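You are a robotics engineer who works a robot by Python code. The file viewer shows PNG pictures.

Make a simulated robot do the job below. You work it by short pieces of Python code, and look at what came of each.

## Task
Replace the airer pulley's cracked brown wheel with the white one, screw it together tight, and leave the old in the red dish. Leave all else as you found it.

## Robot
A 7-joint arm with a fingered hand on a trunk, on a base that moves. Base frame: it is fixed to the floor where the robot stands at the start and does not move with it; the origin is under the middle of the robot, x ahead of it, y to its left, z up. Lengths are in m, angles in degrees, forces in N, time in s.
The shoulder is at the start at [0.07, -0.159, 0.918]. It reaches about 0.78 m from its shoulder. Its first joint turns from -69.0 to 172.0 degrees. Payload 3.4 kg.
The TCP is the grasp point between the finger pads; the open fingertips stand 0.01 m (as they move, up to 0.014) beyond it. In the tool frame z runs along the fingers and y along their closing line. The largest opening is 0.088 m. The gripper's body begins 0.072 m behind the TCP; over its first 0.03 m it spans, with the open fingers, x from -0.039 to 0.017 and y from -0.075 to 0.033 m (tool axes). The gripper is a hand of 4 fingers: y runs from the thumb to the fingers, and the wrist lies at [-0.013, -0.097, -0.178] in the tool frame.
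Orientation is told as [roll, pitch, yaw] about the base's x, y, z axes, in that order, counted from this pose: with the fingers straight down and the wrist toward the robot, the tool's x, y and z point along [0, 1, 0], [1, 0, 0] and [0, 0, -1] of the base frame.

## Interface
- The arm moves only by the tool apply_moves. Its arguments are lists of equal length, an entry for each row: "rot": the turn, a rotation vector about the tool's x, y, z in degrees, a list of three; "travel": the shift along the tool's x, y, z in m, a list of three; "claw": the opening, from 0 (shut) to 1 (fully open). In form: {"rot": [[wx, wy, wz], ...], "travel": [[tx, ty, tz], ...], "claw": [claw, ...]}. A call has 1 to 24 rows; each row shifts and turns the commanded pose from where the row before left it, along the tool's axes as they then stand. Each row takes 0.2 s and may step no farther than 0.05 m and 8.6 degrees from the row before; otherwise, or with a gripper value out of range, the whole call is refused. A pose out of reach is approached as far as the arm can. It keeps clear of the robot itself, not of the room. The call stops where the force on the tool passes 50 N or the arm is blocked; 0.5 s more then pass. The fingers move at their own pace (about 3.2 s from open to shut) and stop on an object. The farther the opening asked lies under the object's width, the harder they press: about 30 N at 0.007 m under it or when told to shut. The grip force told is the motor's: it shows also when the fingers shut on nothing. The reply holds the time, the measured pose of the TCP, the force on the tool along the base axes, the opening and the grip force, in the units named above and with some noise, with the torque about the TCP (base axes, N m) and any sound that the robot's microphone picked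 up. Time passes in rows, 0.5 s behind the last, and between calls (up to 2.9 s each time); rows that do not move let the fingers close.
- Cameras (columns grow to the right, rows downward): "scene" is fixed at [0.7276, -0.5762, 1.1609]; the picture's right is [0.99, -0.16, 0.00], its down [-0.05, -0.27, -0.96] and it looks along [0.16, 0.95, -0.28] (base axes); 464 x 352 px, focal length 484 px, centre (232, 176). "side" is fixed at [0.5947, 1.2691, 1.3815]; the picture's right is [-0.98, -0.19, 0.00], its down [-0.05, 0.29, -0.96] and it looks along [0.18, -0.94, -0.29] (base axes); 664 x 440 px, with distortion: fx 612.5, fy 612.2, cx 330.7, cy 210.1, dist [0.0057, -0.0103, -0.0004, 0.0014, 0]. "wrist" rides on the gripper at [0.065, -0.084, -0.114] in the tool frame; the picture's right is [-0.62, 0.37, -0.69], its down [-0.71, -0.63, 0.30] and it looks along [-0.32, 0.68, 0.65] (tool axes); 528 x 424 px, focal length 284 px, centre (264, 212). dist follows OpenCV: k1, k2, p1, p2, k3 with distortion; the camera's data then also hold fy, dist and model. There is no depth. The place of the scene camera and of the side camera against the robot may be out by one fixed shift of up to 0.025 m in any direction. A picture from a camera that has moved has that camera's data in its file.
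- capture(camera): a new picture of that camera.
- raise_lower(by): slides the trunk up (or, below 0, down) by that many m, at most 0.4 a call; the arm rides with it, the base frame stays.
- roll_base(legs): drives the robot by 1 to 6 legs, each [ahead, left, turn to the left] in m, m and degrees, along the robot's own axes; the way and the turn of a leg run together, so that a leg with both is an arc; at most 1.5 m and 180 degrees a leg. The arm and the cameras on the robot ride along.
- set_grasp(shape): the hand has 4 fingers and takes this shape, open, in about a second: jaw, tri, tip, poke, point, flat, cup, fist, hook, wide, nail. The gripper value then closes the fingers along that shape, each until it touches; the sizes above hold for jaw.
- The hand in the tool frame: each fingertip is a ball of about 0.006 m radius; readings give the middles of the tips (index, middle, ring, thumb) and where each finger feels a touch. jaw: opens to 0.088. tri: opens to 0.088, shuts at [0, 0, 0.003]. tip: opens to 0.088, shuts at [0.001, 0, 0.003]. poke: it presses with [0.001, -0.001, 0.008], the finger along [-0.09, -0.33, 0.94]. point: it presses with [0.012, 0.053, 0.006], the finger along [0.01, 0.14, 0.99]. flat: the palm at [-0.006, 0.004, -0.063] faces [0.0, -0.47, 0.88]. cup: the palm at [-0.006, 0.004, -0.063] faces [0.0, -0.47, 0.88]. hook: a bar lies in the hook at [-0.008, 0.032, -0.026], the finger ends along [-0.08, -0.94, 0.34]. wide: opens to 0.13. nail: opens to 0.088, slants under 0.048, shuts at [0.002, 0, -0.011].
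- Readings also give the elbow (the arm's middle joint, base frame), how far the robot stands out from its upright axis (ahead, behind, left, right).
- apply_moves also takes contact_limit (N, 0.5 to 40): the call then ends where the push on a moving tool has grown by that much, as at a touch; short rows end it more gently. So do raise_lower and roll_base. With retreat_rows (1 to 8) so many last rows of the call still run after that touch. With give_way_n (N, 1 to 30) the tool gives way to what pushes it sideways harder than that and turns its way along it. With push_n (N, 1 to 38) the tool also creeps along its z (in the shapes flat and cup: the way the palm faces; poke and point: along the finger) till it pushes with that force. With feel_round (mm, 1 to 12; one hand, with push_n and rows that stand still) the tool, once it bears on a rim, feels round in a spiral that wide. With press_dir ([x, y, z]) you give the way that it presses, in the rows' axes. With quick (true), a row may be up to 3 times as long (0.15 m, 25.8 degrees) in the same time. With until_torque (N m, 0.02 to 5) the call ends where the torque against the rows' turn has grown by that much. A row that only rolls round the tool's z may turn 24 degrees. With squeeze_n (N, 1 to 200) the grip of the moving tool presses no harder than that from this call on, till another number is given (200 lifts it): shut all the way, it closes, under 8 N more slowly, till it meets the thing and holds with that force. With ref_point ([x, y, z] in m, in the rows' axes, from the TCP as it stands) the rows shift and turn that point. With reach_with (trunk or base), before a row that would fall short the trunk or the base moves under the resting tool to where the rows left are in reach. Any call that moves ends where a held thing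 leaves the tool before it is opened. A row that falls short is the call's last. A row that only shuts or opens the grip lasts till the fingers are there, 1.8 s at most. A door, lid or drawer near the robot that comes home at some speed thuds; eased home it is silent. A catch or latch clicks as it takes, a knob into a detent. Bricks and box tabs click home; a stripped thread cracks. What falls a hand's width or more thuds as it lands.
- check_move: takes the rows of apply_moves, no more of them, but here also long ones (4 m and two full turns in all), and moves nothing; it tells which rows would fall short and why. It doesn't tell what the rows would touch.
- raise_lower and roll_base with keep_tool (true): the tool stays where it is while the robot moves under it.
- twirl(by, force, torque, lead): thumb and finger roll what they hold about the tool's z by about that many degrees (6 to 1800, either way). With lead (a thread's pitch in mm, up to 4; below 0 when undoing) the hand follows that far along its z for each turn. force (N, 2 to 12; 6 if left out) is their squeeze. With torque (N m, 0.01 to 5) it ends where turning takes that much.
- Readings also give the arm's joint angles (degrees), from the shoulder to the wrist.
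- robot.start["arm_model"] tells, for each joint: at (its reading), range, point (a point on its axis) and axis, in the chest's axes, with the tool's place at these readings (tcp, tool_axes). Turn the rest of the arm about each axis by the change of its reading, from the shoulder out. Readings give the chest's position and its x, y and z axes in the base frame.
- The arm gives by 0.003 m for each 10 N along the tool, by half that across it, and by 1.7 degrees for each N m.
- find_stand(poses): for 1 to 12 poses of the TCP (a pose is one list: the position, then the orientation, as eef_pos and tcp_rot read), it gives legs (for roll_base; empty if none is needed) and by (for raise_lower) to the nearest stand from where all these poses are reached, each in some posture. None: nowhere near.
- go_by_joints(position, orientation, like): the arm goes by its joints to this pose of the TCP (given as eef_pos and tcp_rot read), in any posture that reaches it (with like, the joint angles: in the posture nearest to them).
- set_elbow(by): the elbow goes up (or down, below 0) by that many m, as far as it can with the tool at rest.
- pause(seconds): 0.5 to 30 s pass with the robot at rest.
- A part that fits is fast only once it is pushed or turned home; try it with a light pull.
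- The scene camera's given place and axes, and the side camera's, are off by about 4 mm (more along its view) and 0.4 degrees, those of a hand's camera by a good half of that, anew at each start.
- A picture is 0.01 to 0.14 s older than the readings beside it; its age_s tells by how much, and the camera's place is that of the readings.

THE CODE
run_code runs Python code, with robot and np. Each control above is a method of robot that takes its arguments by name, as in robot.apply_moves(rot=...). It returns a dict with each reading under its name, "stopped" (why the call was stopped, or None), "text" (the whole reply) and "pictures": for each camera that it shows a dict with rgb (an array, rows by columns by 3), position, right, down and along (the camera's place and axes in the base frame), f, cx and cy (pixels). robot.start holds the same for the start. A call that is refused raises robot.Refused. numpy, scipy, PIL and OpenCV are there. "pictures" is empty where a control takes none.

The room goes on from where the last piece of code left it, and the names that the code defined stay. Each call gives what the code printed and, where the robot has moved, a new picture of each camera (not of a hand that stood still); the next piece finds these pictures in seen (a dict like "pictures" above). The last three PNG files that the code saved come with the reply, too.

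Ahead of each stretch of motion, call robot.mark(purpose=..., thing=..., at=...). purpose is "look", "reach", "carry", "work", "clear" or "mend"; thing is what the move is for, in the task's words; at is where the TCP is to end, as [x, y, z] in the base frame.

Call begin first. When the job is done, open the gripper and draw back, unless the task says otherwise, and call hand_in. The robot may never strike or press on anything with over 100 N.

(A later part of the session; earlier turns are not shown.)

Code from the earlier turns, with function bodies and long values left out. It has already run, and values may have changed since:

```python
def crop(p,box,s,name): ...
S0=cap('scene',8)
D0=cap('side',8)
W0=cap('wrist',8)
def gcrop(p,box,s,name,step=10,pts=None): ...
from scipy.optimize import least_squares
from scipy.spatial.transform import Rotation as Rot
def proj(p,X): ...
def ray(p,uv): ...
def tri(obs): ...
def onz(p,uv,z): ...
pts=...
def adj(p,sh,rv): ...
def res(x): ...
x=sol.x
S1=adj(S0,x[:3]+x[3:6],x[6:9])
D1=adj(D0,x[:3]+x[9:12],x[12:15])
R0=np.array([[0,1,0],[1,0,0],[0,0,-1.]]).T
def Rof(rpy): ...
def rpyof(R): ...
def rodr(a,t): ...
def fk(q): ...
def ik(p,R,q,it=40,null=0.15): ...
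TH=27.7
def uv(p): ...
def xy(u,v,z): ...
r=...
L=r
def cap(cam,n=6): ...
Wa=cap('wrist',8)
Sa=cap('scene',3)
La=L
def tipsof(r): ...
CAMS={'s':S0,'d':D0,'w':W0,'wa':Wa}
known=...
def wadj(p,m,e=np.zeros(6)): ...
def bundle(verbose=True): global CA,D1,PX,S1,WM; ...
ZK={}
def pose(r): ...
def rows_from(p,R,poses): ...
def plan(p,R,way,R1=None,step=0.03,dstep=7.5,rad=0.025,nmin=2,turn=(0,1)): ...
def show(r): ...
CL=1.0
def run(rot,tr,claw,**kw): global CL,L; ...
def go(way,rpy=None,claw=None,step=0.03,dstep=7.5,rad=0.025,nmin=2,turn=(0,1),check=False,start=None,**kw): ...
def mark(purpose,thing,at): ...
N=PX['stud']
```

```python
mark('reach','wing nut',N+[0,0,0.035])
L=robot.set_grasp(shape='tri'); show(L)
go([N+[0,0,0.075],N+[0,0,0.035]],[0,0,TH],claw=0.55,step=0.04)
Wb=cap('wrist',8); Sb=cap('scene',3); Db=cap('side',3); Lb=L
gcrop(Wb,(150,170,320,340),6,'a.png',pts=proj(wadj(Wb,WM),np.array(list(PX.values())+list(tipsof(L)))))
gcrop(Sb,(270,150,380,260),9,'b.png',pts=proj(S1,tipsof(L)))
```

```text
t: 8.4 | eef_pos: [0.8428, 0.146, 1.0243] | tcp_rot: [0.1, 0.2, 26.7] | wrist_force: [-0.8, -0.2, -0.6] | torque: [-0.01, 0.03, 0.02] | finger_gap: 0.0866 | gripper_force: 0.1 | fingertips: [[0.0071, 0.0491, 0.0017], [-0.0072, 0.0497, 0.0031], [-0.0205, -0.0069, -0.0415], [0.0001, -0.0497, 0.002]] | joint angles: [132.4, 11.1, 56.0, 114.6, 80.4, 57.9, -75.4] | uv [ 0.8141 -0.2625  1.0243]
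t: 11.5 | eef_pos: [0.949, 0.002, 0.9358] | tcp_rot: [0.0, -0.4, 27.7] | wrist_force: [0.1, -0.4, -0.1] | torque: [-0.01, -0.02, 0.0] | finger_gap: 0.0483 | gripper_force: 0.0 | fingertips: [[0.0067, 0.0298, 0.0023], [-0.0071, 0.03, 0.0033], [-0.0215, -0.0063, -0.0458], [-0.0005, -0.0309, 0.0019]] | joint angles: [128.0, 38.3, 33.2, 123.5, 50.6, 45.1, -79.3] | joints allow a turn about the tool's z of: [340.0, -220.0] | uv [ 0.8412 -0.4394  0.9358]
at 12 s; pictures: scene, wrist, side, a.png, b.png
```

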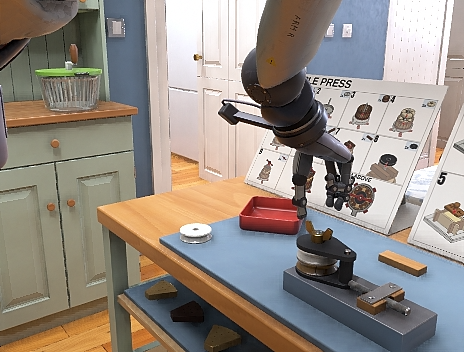

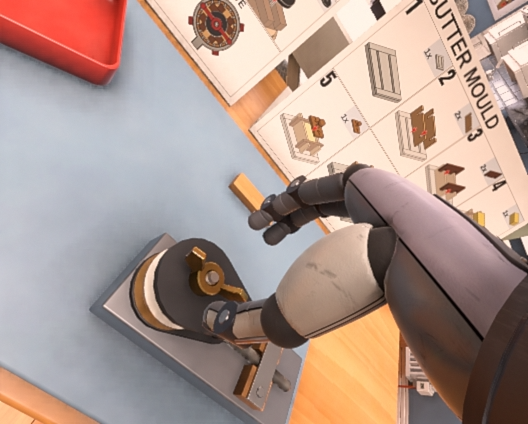

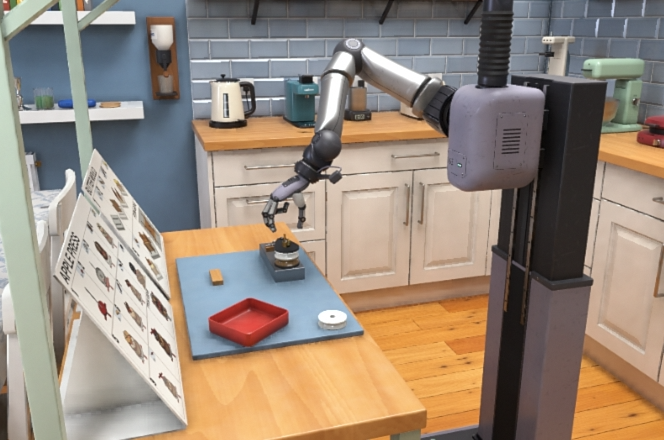

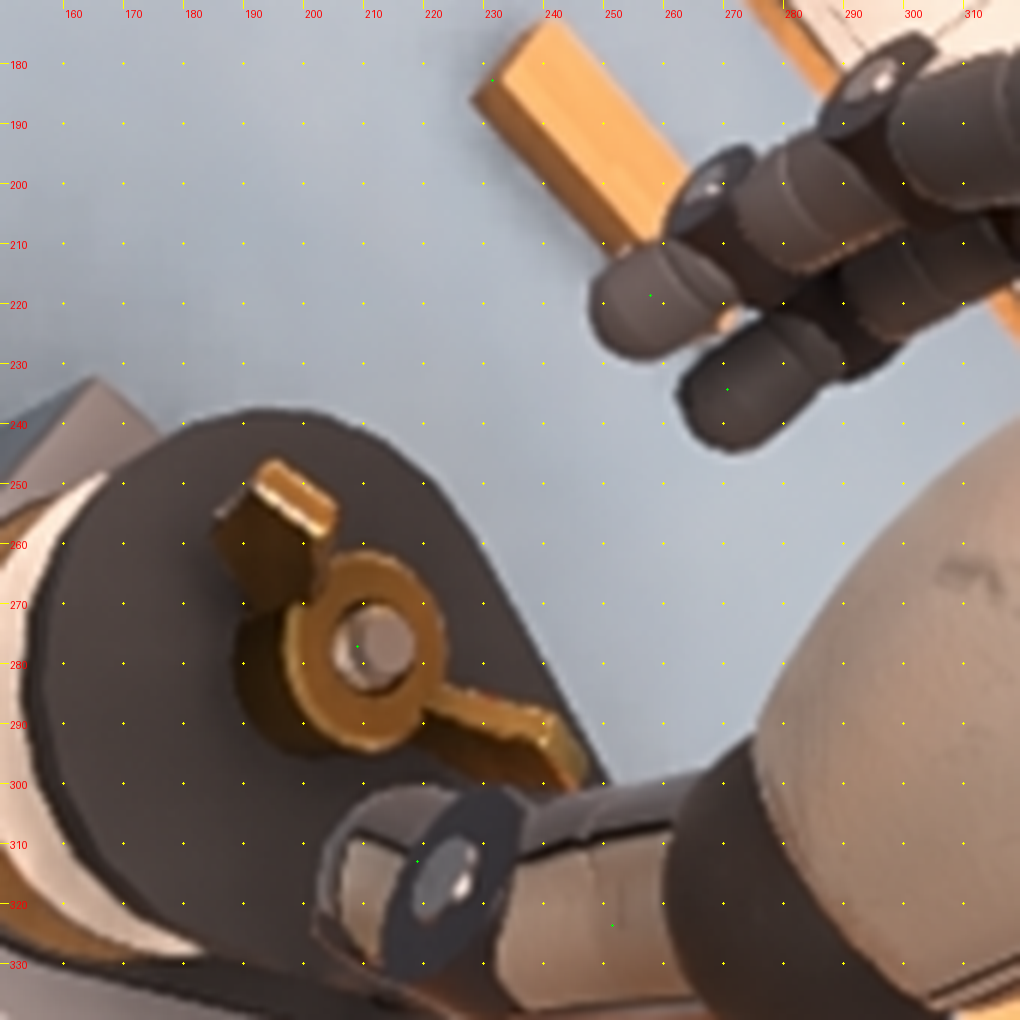

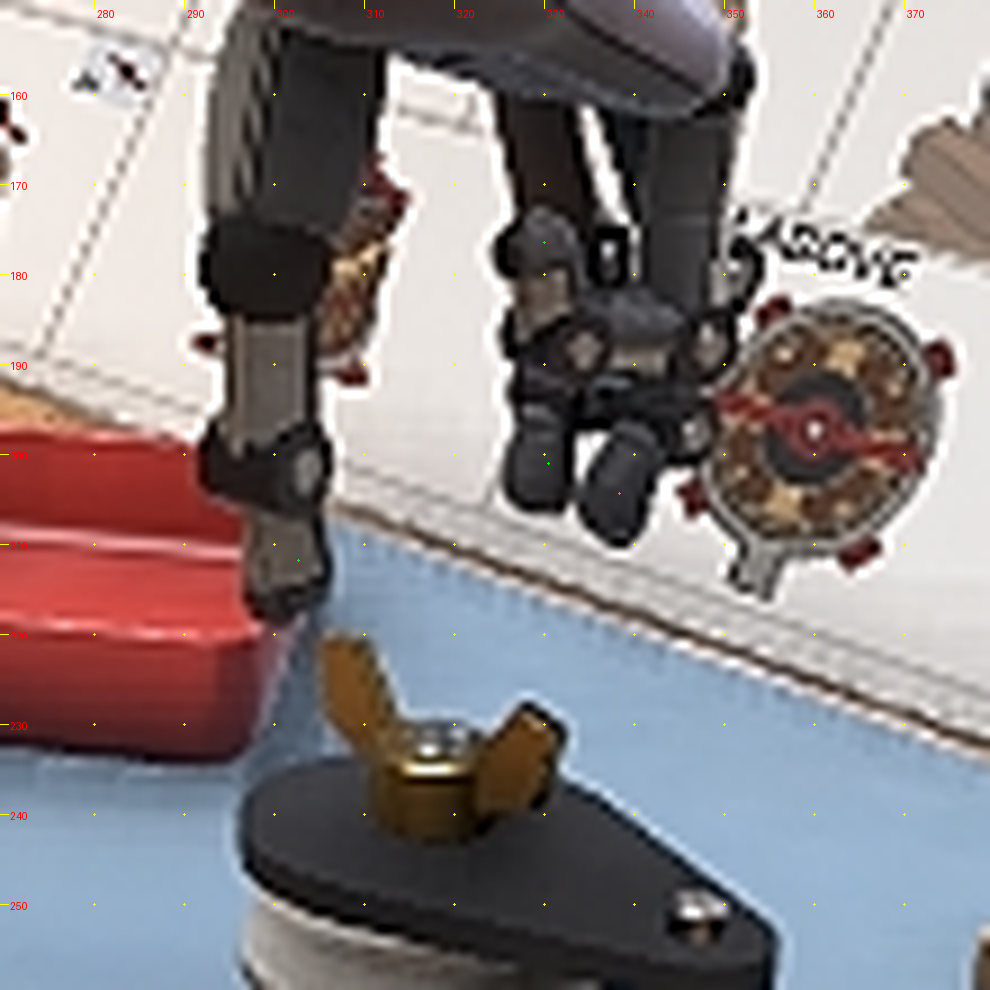

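```python
def cam_in_tool(p,r):
    t,R=pose(r); return R.T@(p['position']-t), R.T@np.array([p['right'],p['down'],p['along']]).T
print(cam_in_tool(robot.start['pictures']['wrist'],robot.start))
print(cam_in_tool(Lb['pictures']['wrist'],Lb))
print(Lb['pictures']['wrist']['position'],Wb['position'],Wb['sd'],seen['wrist']['position'])
r=robot.capture(camera='wrist'); print(r['text'],r.keys(),r['pictures']['wrist']['position'])
L=robot.pause(seconds=0.5); show(L); Lb=L
Wb=cap('wrist',8); Sb=cap('scene',3); print(Wb['position'],Wb['sd'],cam_in_tool(Wb,L))
gcrop(Wb,(80,160,320,360),5,'a.png',pts=proj(wadj(Wb,WM),np.array(list(PX.values())+list(tipsof(L)))))
gcrop(Wb,(180,200,290,310),10,'b.png',pts=proj(wadj(Wb,WM),np.array(list(PX.values())+list(tipsof(L)))))
```

```text
(array([ 0.0648, -0.0836, -0.1136]), array([[-0.6202, -0.7139, -0.325 ],
       [ 0.3684, -0.6309,  0.6829],
       [-0.6926,  0.3039,  0.6543]]))
Traceback (most recent call last):
  File "code12", line 5, in <module>
    print(cam_in_tool(Lb['pictures']['wrist'],Lb))
                      ~~~~~~~~~~~~~~^^^^^^^^^
KeyError: 'wrist'
at 12 s; pictures: none, as the robot has not moved
```

```python
print(Wb['position'],Wb['sd'],seen['wrist']['position'],cam_in_tool(Wb,L))
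r=robot.capture(camera='wrist'); print(r['text'],r.keys(),r['pictures']['wrist']['position'])
L=robot.pause(seconds=0.5); show(L); Lb=L
Wb=cap('wrist',8); Sb=cap('scene',3); print(Wb['position'],Wb['sd'],cam_in_tool(Wb,L))
gcrop(Wb,(80,160,320,360),5,'a.png',pts=proj(wadj(Wb,WM),np.array(list(PX.values())+list(tipsof(L)))))
gcrop(Wb,(180,200,290,310),10,'b.png',pts=proj(wadj(Wb,WM),np.array(list(PX.values())+list(tipsof(L)))))
```

```text
[0.843  0.0186 1.0496] [0. 0. 0.] [0.843  0.0186 1.0496] (array([ 0.064 , -0.0853, -0.1144]), array([[-0.6187, -0.7158, -0.3238],
       [ 0.3681, -0.6283,  0.6853],
       [-0.694 ,  0.3048,  0.6523]]))
taken dict_keys(['stopped', 'text', 'taken', 'pictures']) [0.843  0.0186 1.0496]
t: 12.1 | eef_pos: [0.9488, 0.002, 0.9357] | tcp_rot: [0.0, -0.4, 27.7] | wrist_force: [-0.7, 0.2, 0.0] | mean force: [0.15, -0.16, -0.02] | torque: [0.02, 0.0, 0.0] | finger_gap: 0.0483 | gripper_force: 0.2 | fingertips: [[0.0067, 0.0298, 0.0023], [-0.0071, 0.03, 0.0033], [-0.0215, -0.0063, -0.0458], [-0.0005, -0.0309, 0.0019]] | joint angles: [128.0, 38.3, 33.2, 123.5, 50.6, 45.1, -79.3] | uv [ 0.841  -0.4393  0.9357]
[0.8428 0.0187 1.0495] [0. 0. 0.] (array([ 0.0641, -0.0853, -0.1144]), array([[-0.6185, -0.716 , -0.3236],
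       [ 0.3685, -0.6281,  0.6853],
       [-0.6939,  0.3046,  0.6525]]))
at 12 s; pictures: scene, wrist, side, a.png, b.png
```

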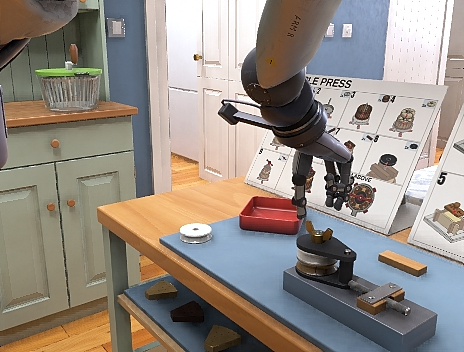

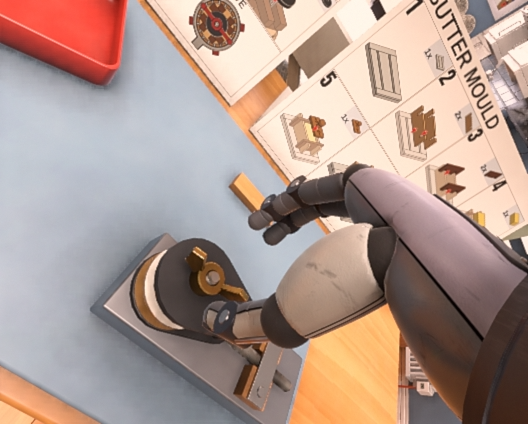

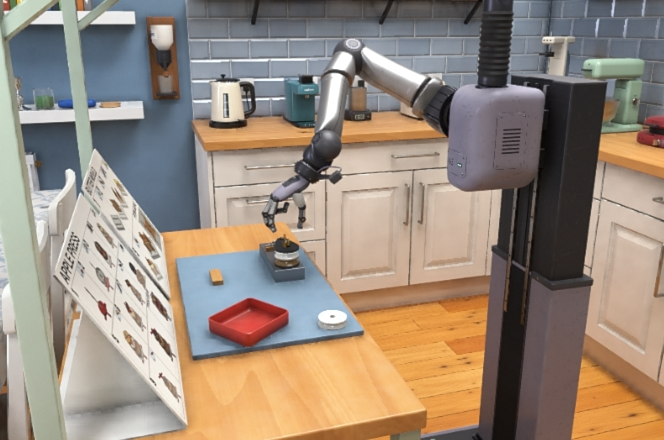

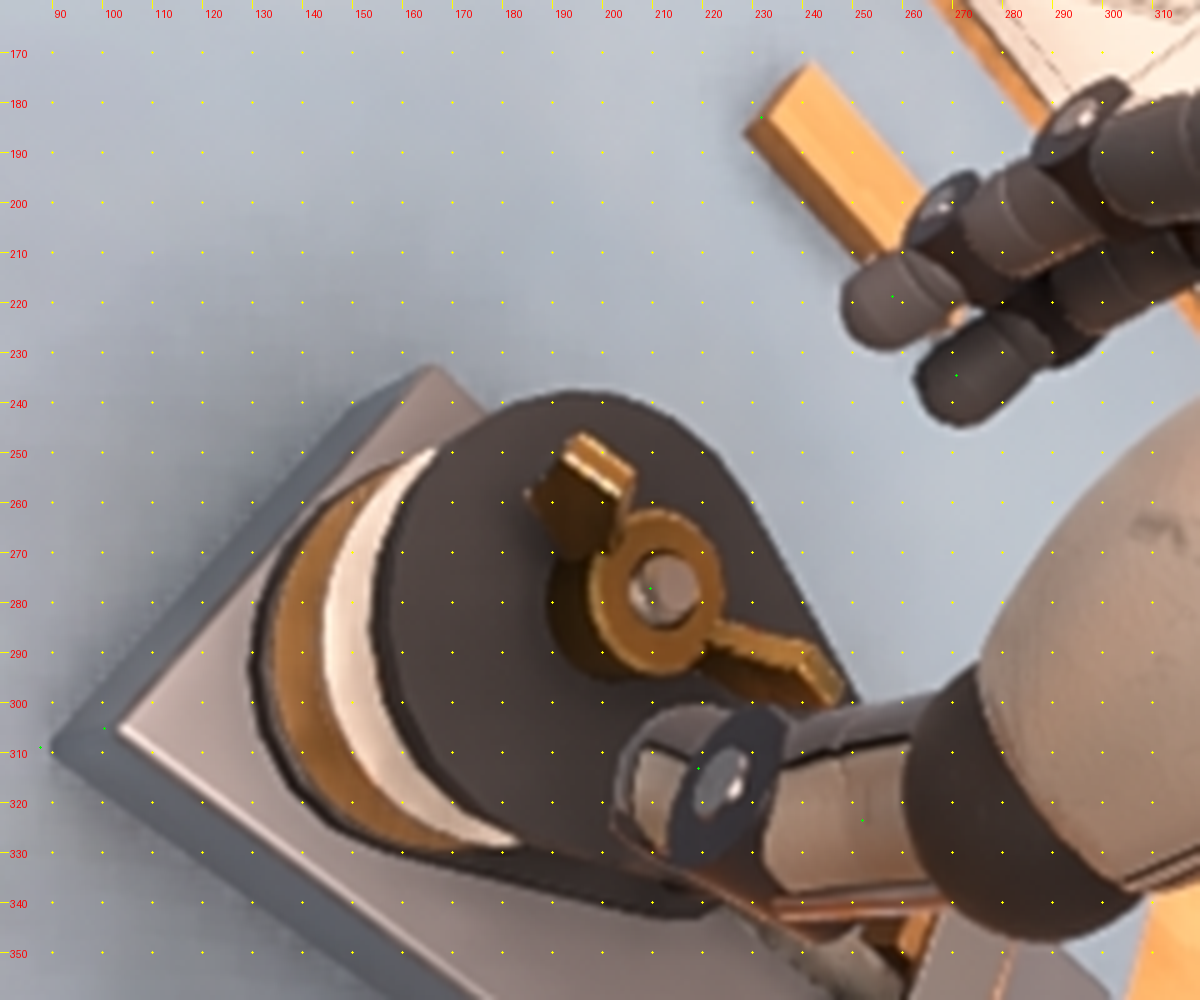

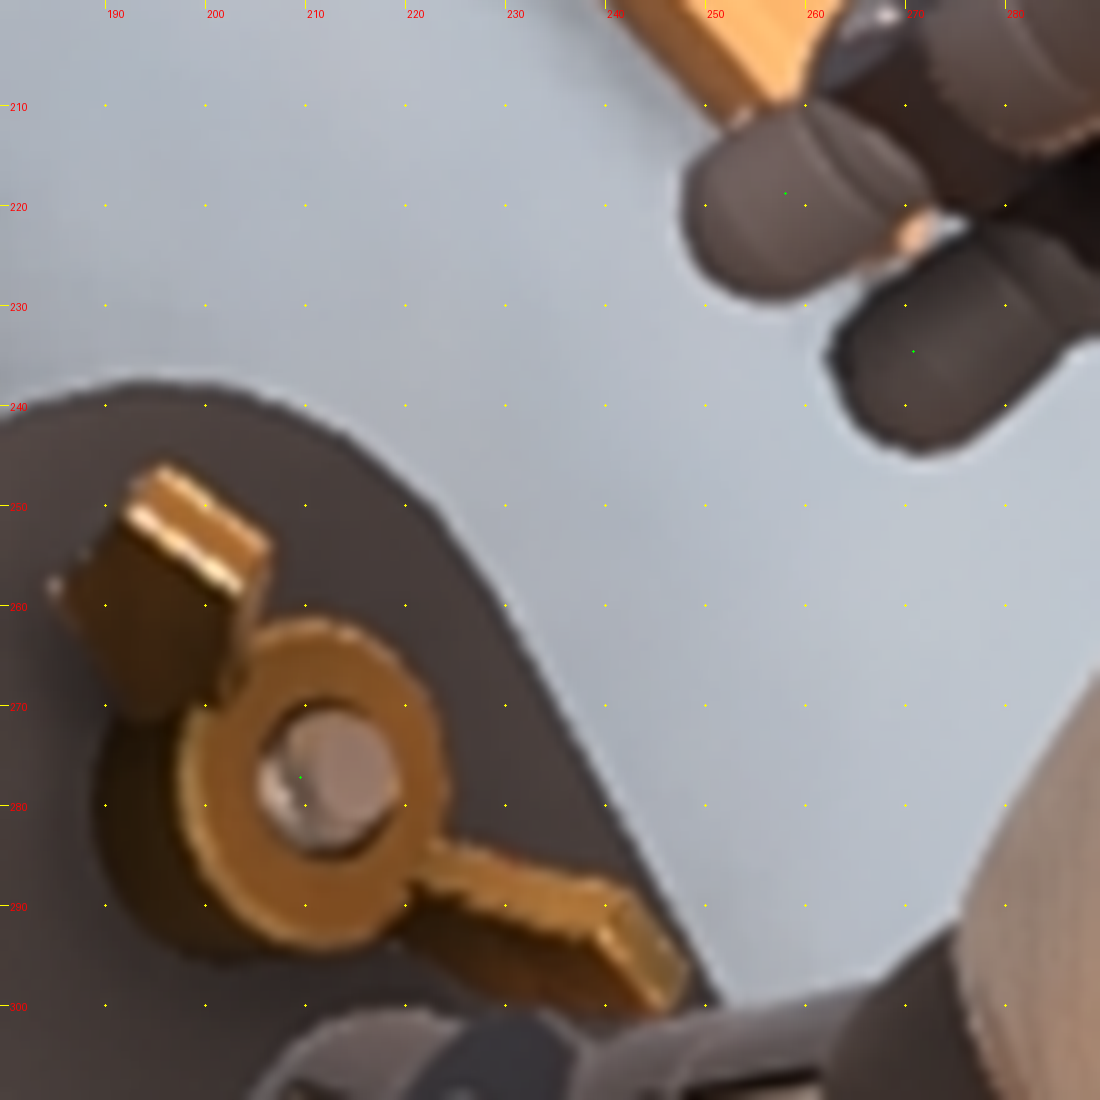

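```python
print(cam_in_tool(Wa,La))
for W,r in ((W0,robot.start),(Wa,La),(Wb,Lb)):
    R=Rot.from_euler('XYZ',r['tcp_rot'],degrees=True).as_matrix()@R0
    print(R.T@(W['position']-np.array(r['eef_pos'])),(R.T@np.array([W['right'],W['down'],W['along']]).T).ravel())
    p,Rt,_,_=fk(np.array(r['joint angles'])); Cx=np.array(r['chest axes']).T
    print('  fk',np.array(r['chest position'])+Cx@p,rpyof(Cx@Rt),r['eef_pos'],r['tcp_rot'],r['chest position'])
CAMS['wb']=Wb
pts['stud']['wb']=(213.6,276.8); pts['blockcorner']['wb']=(103,305.3); pts['blockcornerb']['wb']=(89.3,309.8); pts['strip']['wb']=(233.2,182.6)
pts['block2']=dict(wb=(166,232),w=(294.3,111.3),d=(274.6,270.6))
pts['strip2']=dict(wb=(242,171.5),s=(386.5,249.8),d=(212,280.6))
pts['hubtop']=dict(wb=(210.9,277.8),wa=(287.2,371.7),s=(317.7,233.2))
pts['stud']['s']=(317.8,231.2); pts['stud']['wa']=(289.2,371.3)
bundle()
```

```text
(array([ 0.0643, -0.0847, -0.1122]), array([[-0.6193, -0.7149, -0.3247],
       [ 0.3655, -0.6284,  0.6867],
       [-0.6949,  0.3066,  0.6505]]))
[ 0.0648 -0.0836 -0.1136] [-0.6202 -0.7139 -0.325   0.3684 -0.6309  0.6829 -0.6926  0.3039  0.6543]
  fk [0.4522 0.0673 1.0254] [-0.0405 -0.0388  0.0151] [0.4528, 0.0664, 1.0249] [0.0, -0.1, 0.1] [0.0005, -0.0007, 0.9176]
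[ 0.0645 -0.0845 -0.1122] [-0.6183 -0.7153 -0.3256  0.3663 -0.6288  0.6859 -0.6953  0.3049  0.6509]
  fk [0.8432 0.148  1.0243] [ 0.0569  0.0983 26.7219] [0.8433, 0.146, 1.0241] [0.1, 0.2, 26.7] [0.4706, -0.1161, 1.1742]
[ 0.0637 -0.0854 -0.1145] [-0.6208 -0.715  -0.3215  0.368  -0.6279  0.6858 -0.6922  0.3074  0.653 ]
  fk [0.9476 0.0006 0.9364] [-0.0807 -0.3373 27.7592] [0.9488, 0.002, 0.9357] [0.0, -0.4, 27.7] [0.4695, -0.1188, 1.1746]
cost 16.2378394767619 shift [ 0.0056  0.0014 -0.0116] WM [-0.0011 -0.0002  0.0011 -0.0018  0.0034  0.0012] [0.0011 0.0015 0.001  0.002  0.0022 0.002 ]
newhole [0.8021 0.2096 0.8276] uv [ 0.8076 -0.1873  0.8276] sd [0.001  0.0017 0.001 ] {'s': (-0.1, 0.2), 'd': (0.1, -0.2), 'w': (0.0, 0.1), 'wa': (0.0, -0.2)}
matcorner [0.7387 0.2224 0.8098] uv [ 0.7574 -0.1465  0.8098] sd [0.0011 0.0018 0.001 ] {'s': (-0.2, -0.1), 'd': (0.0, 0.4), 'w': (0.3, -0.1)}
blockcorner [0.9053 0.0087 0.8415] uv [ 0.8056 -0.4131  0.8415] sd [0.0009 0.0017 0.0011] {'s': (0.3, -0.4), 'd': (-0.1, 0.4), 'w': (-0.2, 0.1), 'wa': (0.1, 0.2), 'wb': (-0.1, 0.0)}
blockcornerb [0.9052 0.0085 0.8133] uv [ 0.8054 -0.4133  0.8133] sd [0.0009 0.0017 0.0011] {'s': (-0.3, 0.1), 'd': (0.1, -0.1), 'w': (-0.1, 0.4), 'wa': (0.0, 0.2), 'wb': (0.2, -0.3)}
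stud [ 0.9493 -0.0007  0.8997] uv [ 0.8401 -0.4419  0.8997] sd [0.0009 0.0017 0.0011] {'s': (0.3, 0.2), 'd': (-0.4, -0.2), 'w': (0.7, -0.6), 'wa': (-0.1, 0.1), 'wb': (-0.3, 0.1)}
pin [ 0.9728 -0.0444  0.8909] uv [ 0.8407 -0.4915  0.8909] sd [0.001  0.0018 0.0012] {'s': (-0.3, 0.2), 'd': (-0.2, -0.3), 'w': (-0.1, 0.2), 'wa': (0.2, -0.1)}
strip [1.0781 0.0734 0.8229] uv [ 0.9887 -0.4362  0.8229] sd [0.0012 0.0019 0.0013] {'s': (-0.1, -0.0), 'd': (-0.1, -0.2), 'w': (-0.4, -0.0), 'wb': (0.1, 0.1)}
matFL [1.0226 0.3738 0.81  ] uv [ 1.0792 -0.1443  0.81  ] sd [0.0014 0.002  0.0014] {'d': (0.3, 0.3), 'wa': (0.3, -0.1)}
block2 [0.9655 0.041  0.8411] uv [ 0.8739 -0.4125  0.8411] sd [0.0011 0.0018 0.0013] {'wb': (0.1, 0.0), 'w': (-0.4, 0.0), 'd': (0.1, -0.2)}
strip2 [1.0981 0.0844 0.8237] uv [ 1.0115 -0.4357  0.8237] sd [0.0013 0.0019 0.0014] {'wb': (-0.3, 0.0), 's': (0.4, -0.3), 'd': (0.1, -0.0)}
hubtop [ 0.949  -0.0009  0.8973] uv [ 0.8398 -0.4419  0.8973] sd [0.0009 0.0017 0.0011] {'wb': (-0.1, 0.1), 'wa': (0.1, -0.2), 's': (0.1, -0.1)}
at 12 s; pictures: none, as the robot has not moved
```

```python
N=np.array([0.9491,-0.0008,0.])
def circ(c,r,z=None,n=48):
    a=np.linspace(0,2*np.pi,n,endpoint=False); return np.stack([c[0]+r*np.cos(a),c[1]+r*np.sin(a),np.full(n,c[2] if z is None else z)],1)
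M=np.vstack([circ(N,0.01,0.8973,24),circ(N,0.01,0.8865,24),circ(N,0.0285,0.8865),circ(N,0.0275,0.8815),circ(N,0.0275,0.8645),circ(N,0.0275,0.847),circ(PX['pin'],0.011,0.8865,24),circ(PX['newhole'],0.0275),circ(PX['newhole'],0.0275,0.8105),circ(PX['newhole'],0.0053,n=16)])
gcrop(Wb,(120,225,260,350),8,'a.png',pts=proj(CA['wb'],M))
gcrop(S0,(285,210,365,295),12,'b.png',pts=proj(S1,M))
gcrop(Wa,(0,215,90,300),10,'c.png',pts=proj(CA['wa'],M))
```

```text
at 12 s; pictures: a.png, b.png, c.png
```

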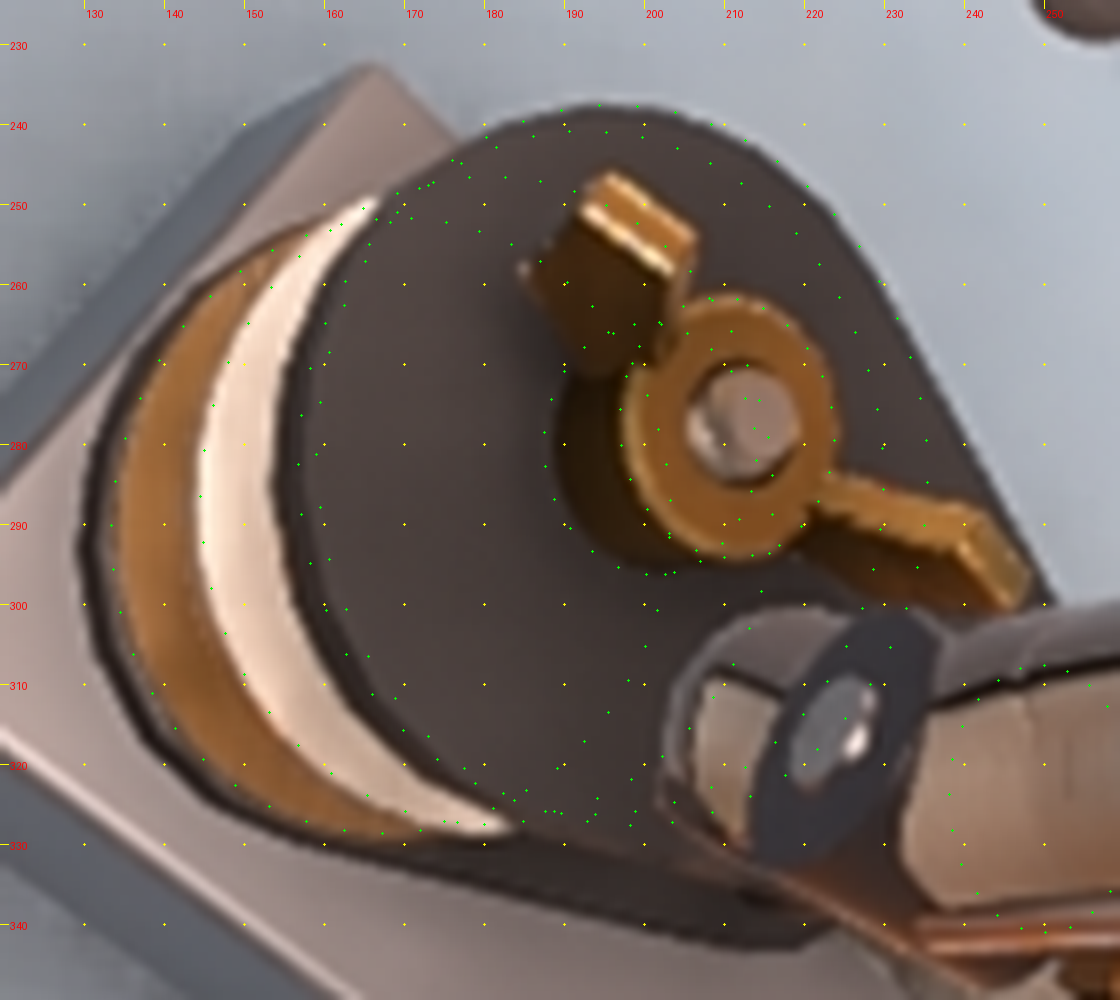

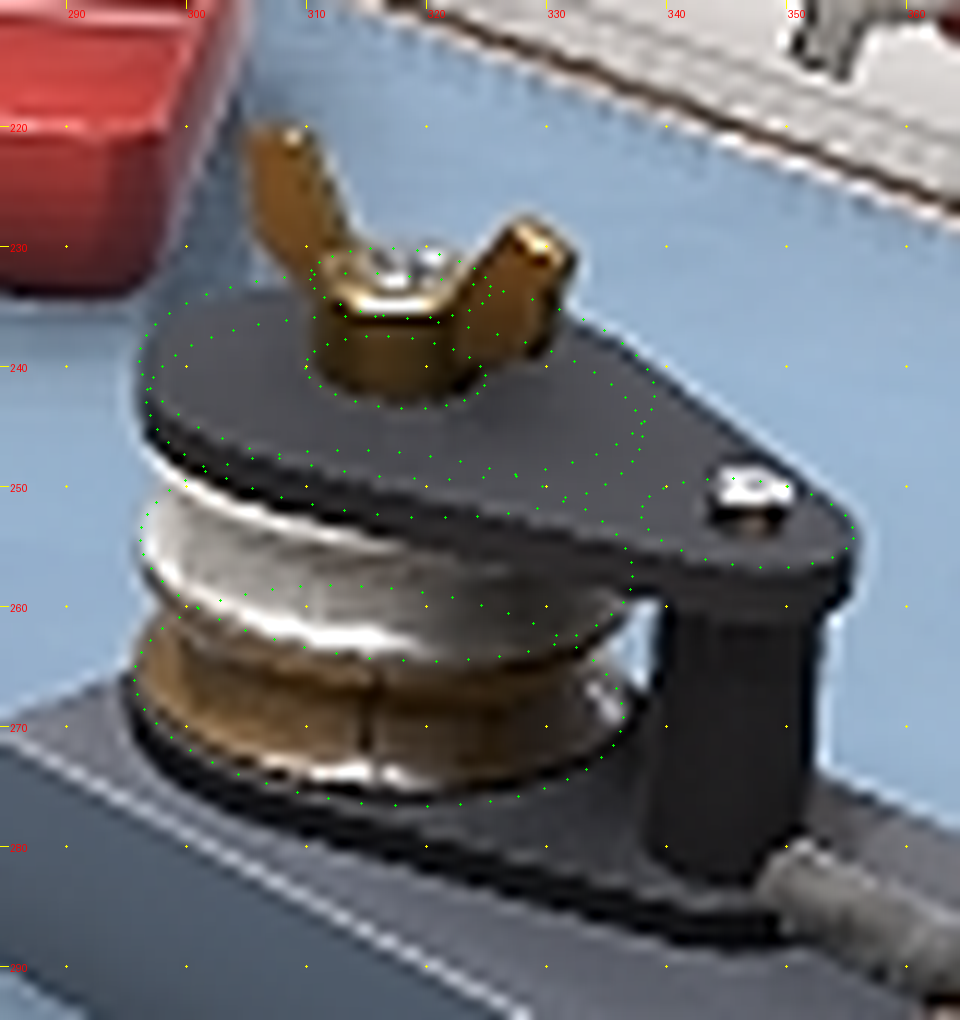

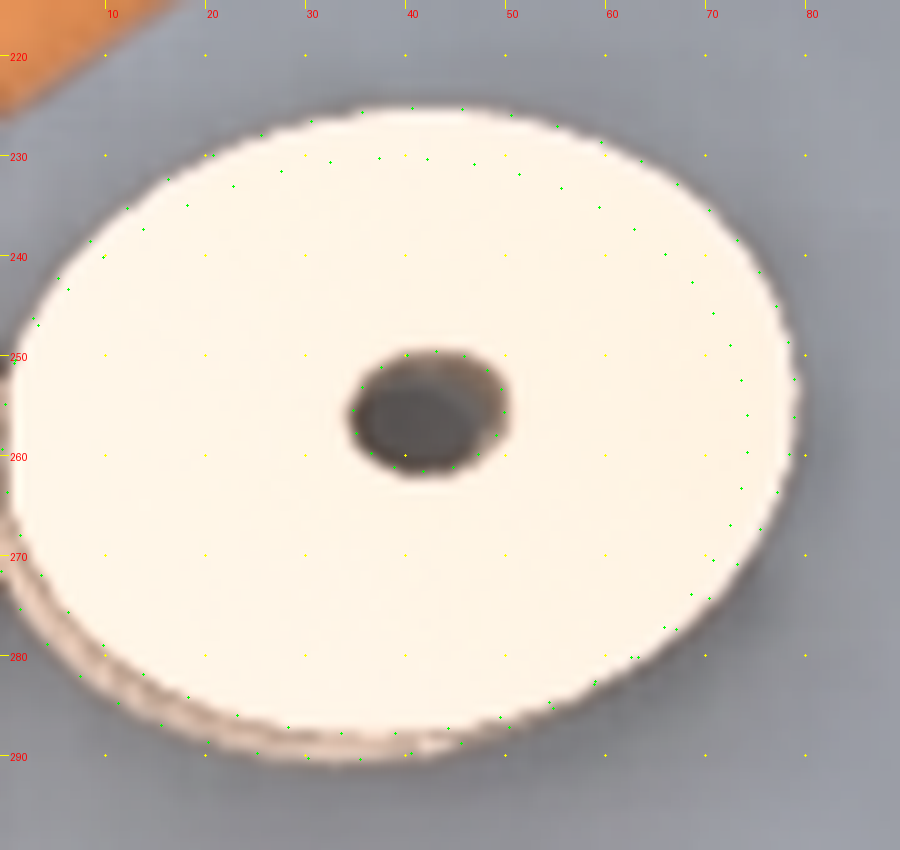

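```python
def at(z,c=None): 
    c=N if c is None else c
    return np.array([c[0],c[1],z])
mark('reach','wing nut',at(0.896))
go([at(0.92),at(0.8955)],[0,0,TH+0.3],claw=0.38,step=0.005,rad=0.005,contact_limit=2.5)
def look(z=(150,170,320,340),sz=(270,180,380,290),M=None):
    global Wn,Sn
    Wn=wadj(cap('wrist',5),WM); Sn=dict(S1); Sn['rgb']=cap('scene',2)['rgb']
    X=tipsof(L) if M is None else np.vstack([tipsof(L),M])
    gcrop(Wn,z,max(2,int(960/(z[2]-z[0]))),'a.png',pts=proj(Wn,X)); gcrop(Sn,sz,max(2,int(900/(sz[2]-sz[0]))),'b.png',pts=proj(Sn,X))
look((190,190,310,310),M=circ(N,0.01,0.8973,24))
```

```text
t: 15.4 | eef_pos: [0.9489, -0.003, 0.8962] | tcp_rot: [-0.2, 0.5, 27.8] | wrist_force: [0.1, -0.5, 1.1] | torque: [0.0, 0.04, -0.01] | finger_gap: 0.0339 | gripper_force: 0.1 | fingertips: [[0.0074, 0.0234, 0.0034], [-0.0067, 0.0224, 0.003], [-0.0215, -0.0063, -0.0458], [0.0003, -0.024, 0.0027]] | joint angles: [121.2, 37.7, 32.5, 121.3, 43.2, 44.6, -74.7] | joints allow a turn about the tool's z of: [340.0, -210.0] | stopped in row 11: the force on the tool changed by as much as was asked; the commanded pose now lies on the row's line, as far along as the tool got | uv [ 0.8388 -0.4437  0.8962]
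at 15 s; pictures: scene, wrist, side, a.png, b.png
```

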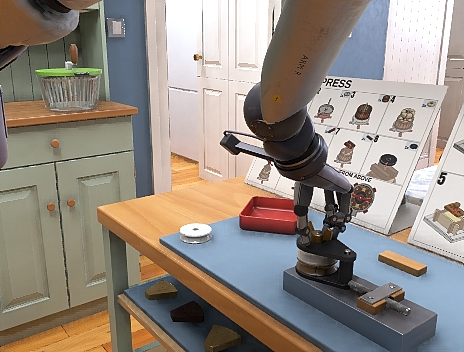

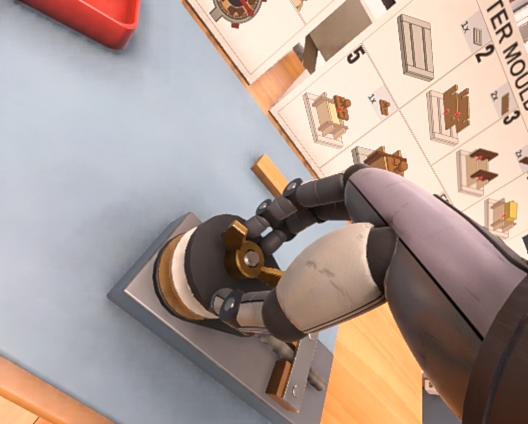

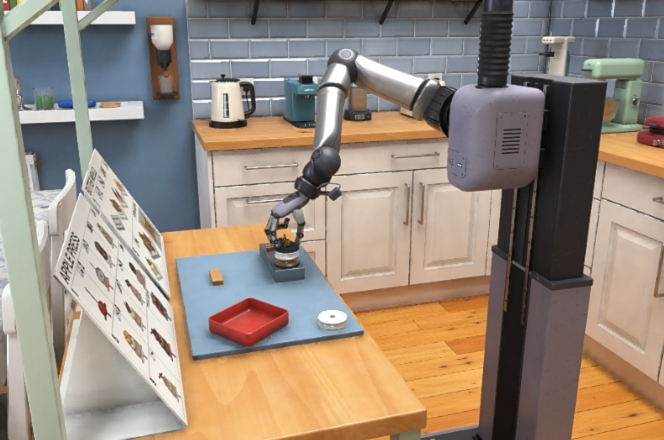

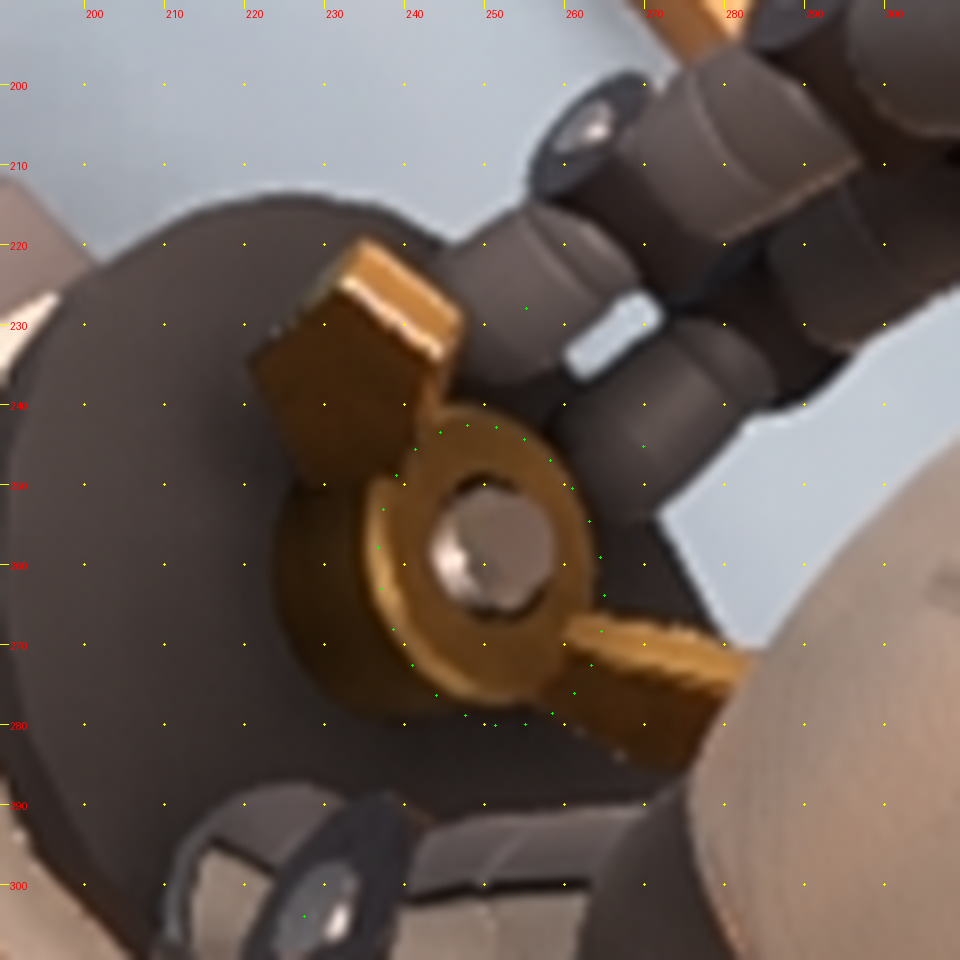

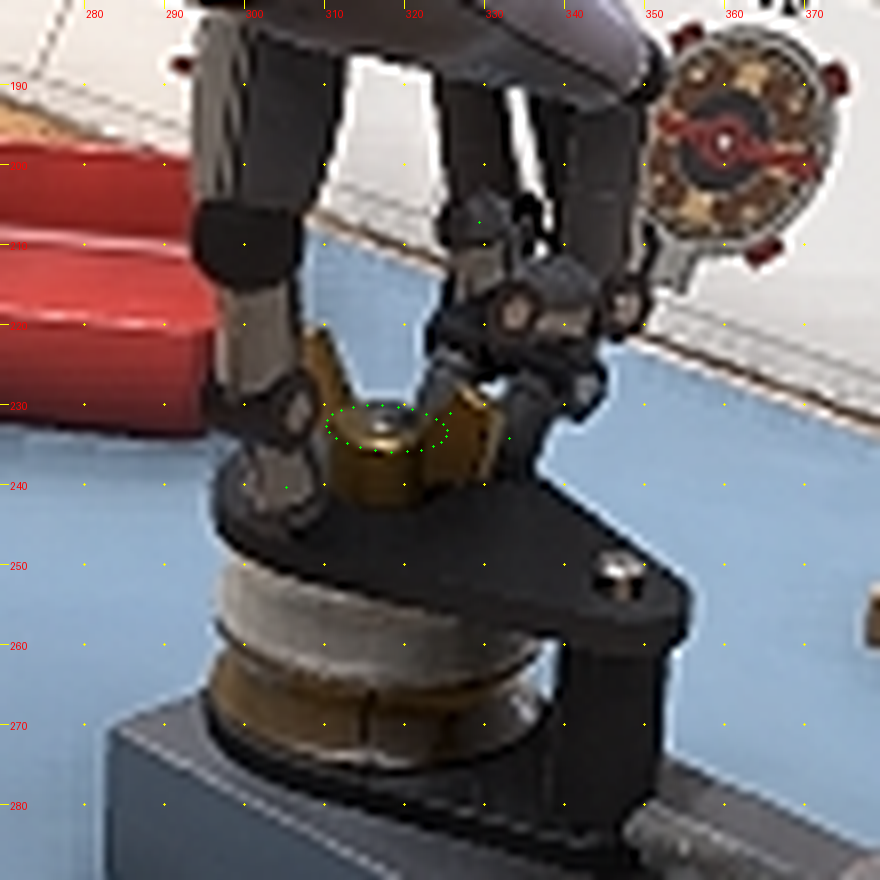

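```python
print(cam_in_tool(seen['wrist'],L))
CT=[cam_in_tool(W0,robot.start),cam_in_tool(Wa,La),cam_in_tool(Wb,Lb),cam_in_tool(seen['wrist'],L)]
def mkT():
    global WT
    ct=np.mean([c[0] for c in CT],0); cR=Rot.from_matrix([c[1] for c in CT]).mean().as_matrix()
    WT=wadj(dict(position=ct,right=cR[:,0],down=cR[:,1],along=cR[:,2],f=W0['f'],cx=W0['cx'],cy=W0['cy']),WM)
mkT(); print(WT)
print(onz(WT,(249.3,258.8),-0.001))
print(proj(WT,np.array(L['fingertips'])), proj(WT,np.array(Lb['fingertips'])))
print(L['text'])
```

```text
(array([ 0.0653, -0.0837, -0.1133]), array([[-0.6202, -0.7154, -0.3217],
       [ 0.369 , -0.628 ,  0.6851],
       [-0.6923,  0.3062,  0.6536]]))
{'position': array([ 0.0651, -0.0839, -0.1119]), 'right': array([-0.6193,  0.3648, -0.6952]), 'down': array([-0.7138, -0.6305,  0.305 ]), 'along': array([-0.3271,  0.6851,  0.6509]), 'f': 284.3, 'cx': 264.0, 'cy': 212.0}
[ 0.0026  0.0008 -0.001 ]
[[254.4472 226.276 ]
 [269.0103 243.5315]
 [345.5865 286.9857]
 [226.6299 301.7886]] [[260.5175 219.5148]
 [273.3645 235.4204]
 [345.5865 286.9857]
 [222.0734 315.2944]]
t: 15.4
eef_pos: [0.9489, -0.003, 0.8962]
tcp_rot: [-0.2, 0.5, 27.8]
wrist_force: [0.1, -0.5, 1.1]
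torque: [0.0, 0.04, -0.01]
finger_gap: 0.0339
gripper_force: 0.1
shape: tri
fingertips: [[0.0074, 0.0234, 0.0034], [-0.0067, 0.0224, 0.003], [-0.0215, -0.0063, -0.0458], [0.0003, -0.024, 0.0027]]
joint angles: [121.2, 37.7, 32.5, 121.3, 43.2, 44.6, -74.7]
elbow: [0.8617, -0.2713, 1.2733]
joints allow a turn about the tool's z of: [340.0, -210.0]
trunk travel left (down, up): [-0.797, 0.043]
robot x, y, heading: [0.4697, -0.1138, 26.8]
stands out: [0.534, 0.258, 0.261, 0.393]
chest position: [0.4695, -0.1188, 1.1745]
chest axes: [[0.893, 0.45, -0.0006], [-0.45, 0.893, 0.0011], [0.001, -0.0007, 1.0]]
stopped in row 11: the force on the tool changed by as much as was asked; the commanded pose now lies on the row's line, as far along as the tool got
at 15 s; pictures: none, as the robot has not moved
```

```python
Z3=[0,0,0]
mark('reach','wing nut',at(0.897))
run([Z3]*7,[[0.002,0.0005,-0.0007]]+[Z3]*6,0.0,squeeze_n=25)
look((190,190,310,310))
```

```text
t: 17.5 | eef_pos: [0.9482, 0.001, 0.8954] | tcp_rot: [-0.1, 0.2, 27.8] | wrist_force: [1.1, 1.7, 0.2] | mean force: [1.03, 0.64, 0.36] | torque: [0.0, -0.05, 0.0] | finger_gap: 0.0122 | gripper_force: 19.1 | fingertips: [[0.0062, 0.0111, 0.0029], [-0.007, 0.0121, 0.0031], [-0.0208, -0.0055, -0.0518], [0.0012, -0.0118, 0.0021]] | touch: [[0.0062, 0.0076, 0.003], [-0.0067, 0.0091, 0.0039], -, [-0.0009, -0.0075, 0.002]] | joint angles: [121.0, 37.1, 32.9, 121.1, 43.3, 44.9, -74.3] | joints allow a turn about the tool's z of: [340.0, -210.0] | uv [ 0.84   -0.4399  0.8954]
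at 17 s; pictures: scene, wrist, side, a.png, b.png
```

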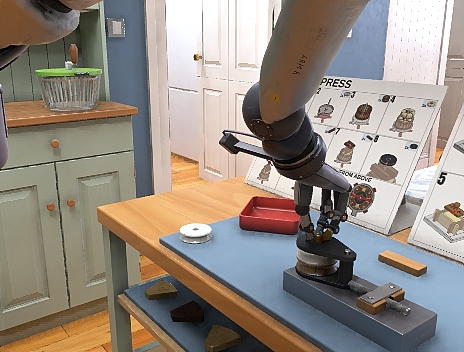

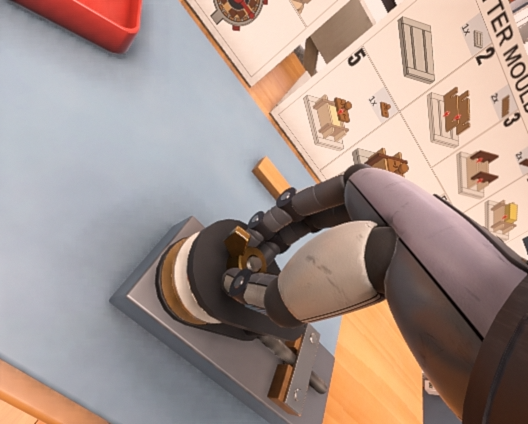

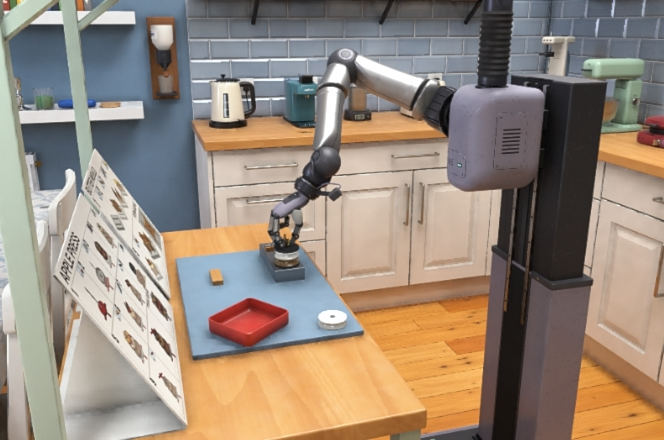

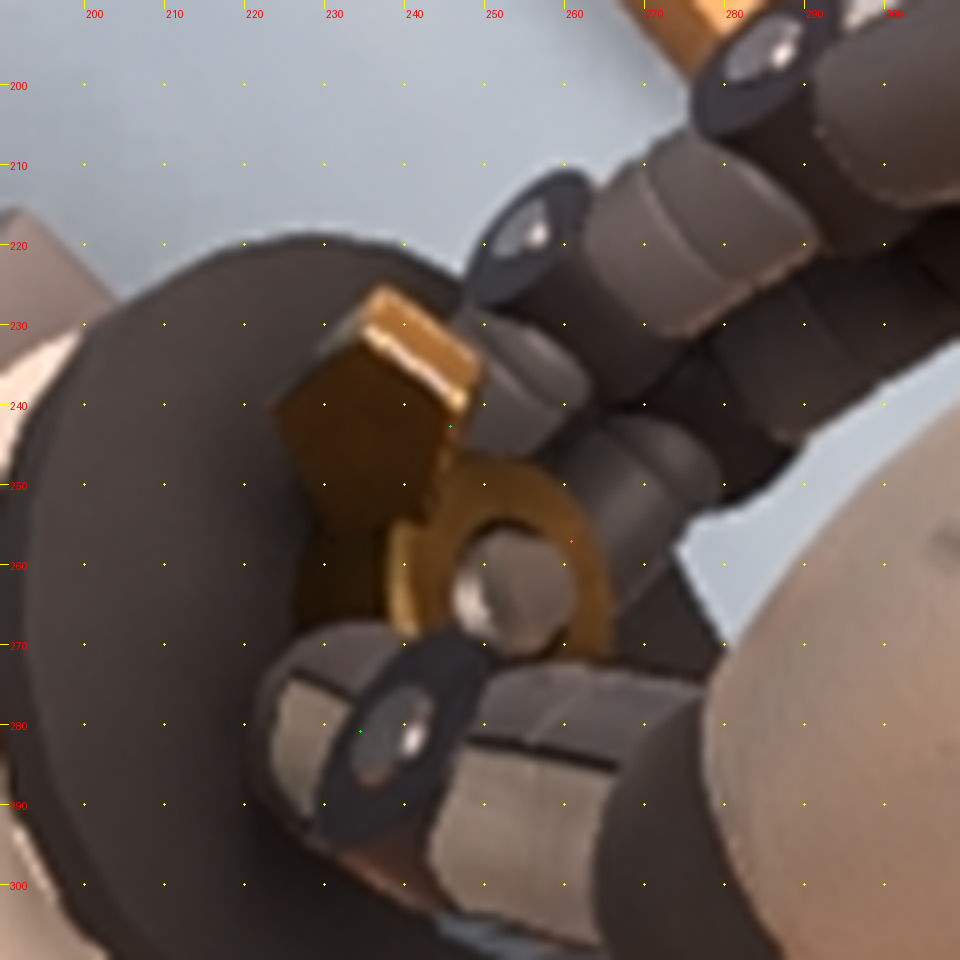

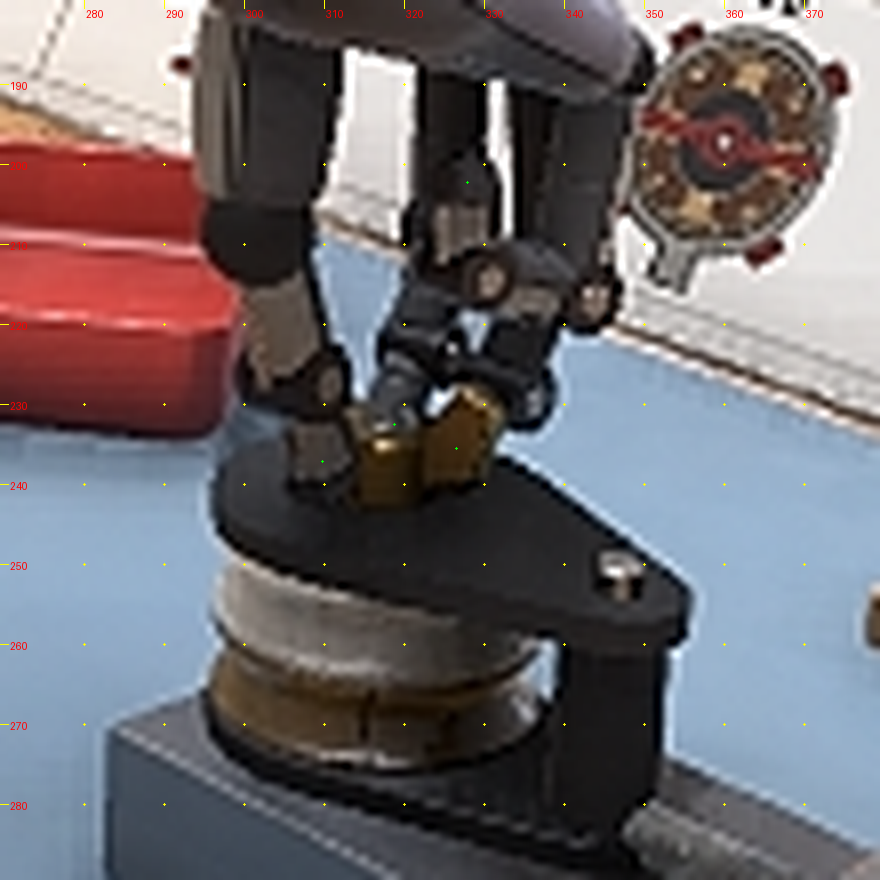

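```python
mark('work','wing nut',at(0.896))
tot=0
for k in range(4):
    n=int((60-tot)/4)
    if n<1: break
    run([[0,0,-4]]*n,[[0,0,-0.00002]]*n,0.0,until_torque=0.15)
    tot=L['tcp_rot'][2]-27.8
    if not L['stopped']: break
look((190,190,310,310))
```

```text
t: 18.6 | eef_pos: [0.95, -0.0004, 0.8956] | tcp_rot: [-0.5, 0.4, 31.7] | wrist_force: [1.7, 0.0, 0.0] | torque: [-0.15, -0.17, -0.08] | finger_gap: 0.0105 | gripper_force: 25.2 | fingertips: [[0.0062, 0.0111, 0.0029], [-0.0042, 0.0127, 0.0034], [-0.021, -0.0032, -0.0545], [0.0054, -0.0117, 0.0019]] | touch: [[0.0059, 0.0093, 0.0027], [-0.0033, 0.0104, 0.0077], -, [0.0025, -0.0084, 0.0023]] | joint angles: [122.1, 37.5, 31.2, 120.9, 42.3, 41.4, -77.3] | joints allow a turn about the tool's z of: [340.0, -210.0] | stopped in row 3: the torque grew by the amount asked; the commanded pose is now the measured one | uv [ 0.8409 -0.442   0.8956]
t: 19.9 | eef_pos: [0.9504, -0.0002, 0.8955] | tcp_rot: [-0.8, 0.3, 42.5] | wrist_force: [2.8, 0.8, 0.1] | torque: [-0.11, -0.08, -0.2] | finger_gap: 0.0105 | gripper_force: 24.8 | fingertips: [[0.0053, 0.012, 0.0038], [-0.0046, 0.0109, 0.0031], [-0.021, -0.0032, -0.0545], [0.0056, -0.012, 0.0025]] | touch: [[0.0053, 0.0094, 0.0033], [-0.0042, 0.009, 0.0076], -, [0.0044, -0.0091, 0.0019]] | joint angles: [124.3, 38.0, 27.6, 119.9, 39.9, 31.8, -84.9] | joints allow a turn about the tool's z of: [350.0, -200.0] | stopped in row 4: the torque grew by the amount asked; the commanded pose is now the measured one | uv [ 0.8414 -0.442   0.8955]
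t: 23.5 | eef_pos: [0.9561, -0.0002, 0.8976] | tcp_rot: [-0.4, 0.5, 86.5] | wrist_force: [10.3, 1.0, -0.8] | torque: [0.06, 0.02, -0.01] | finger_gap: 0.0025 | gripper_force: 24.9 | fingertips: [[0.0088, 0.0115, 0.0038], [-0.0063, 0.0031, 0.0017], [-0.021, -0.0032, -0.0545], [-0.0035, -0.0088, 0.003]] | touch: [[0.0068, 0.0098, 0.0045], [-0.0029, 0.0025, 0.0028], -, [-0.0002, -0.0049, 0.0019]] | joint angles: [128.3, 29.2, 14.0, 106.2, 27.9, -13.8, -103.8] | joints allow a turn about the tool's z of: [360.0, -160.0] | uv [ 0.8464 -0.4446  0.8976]
at 24 s; pictures: scene, wrist, side, a.png, b.png
```

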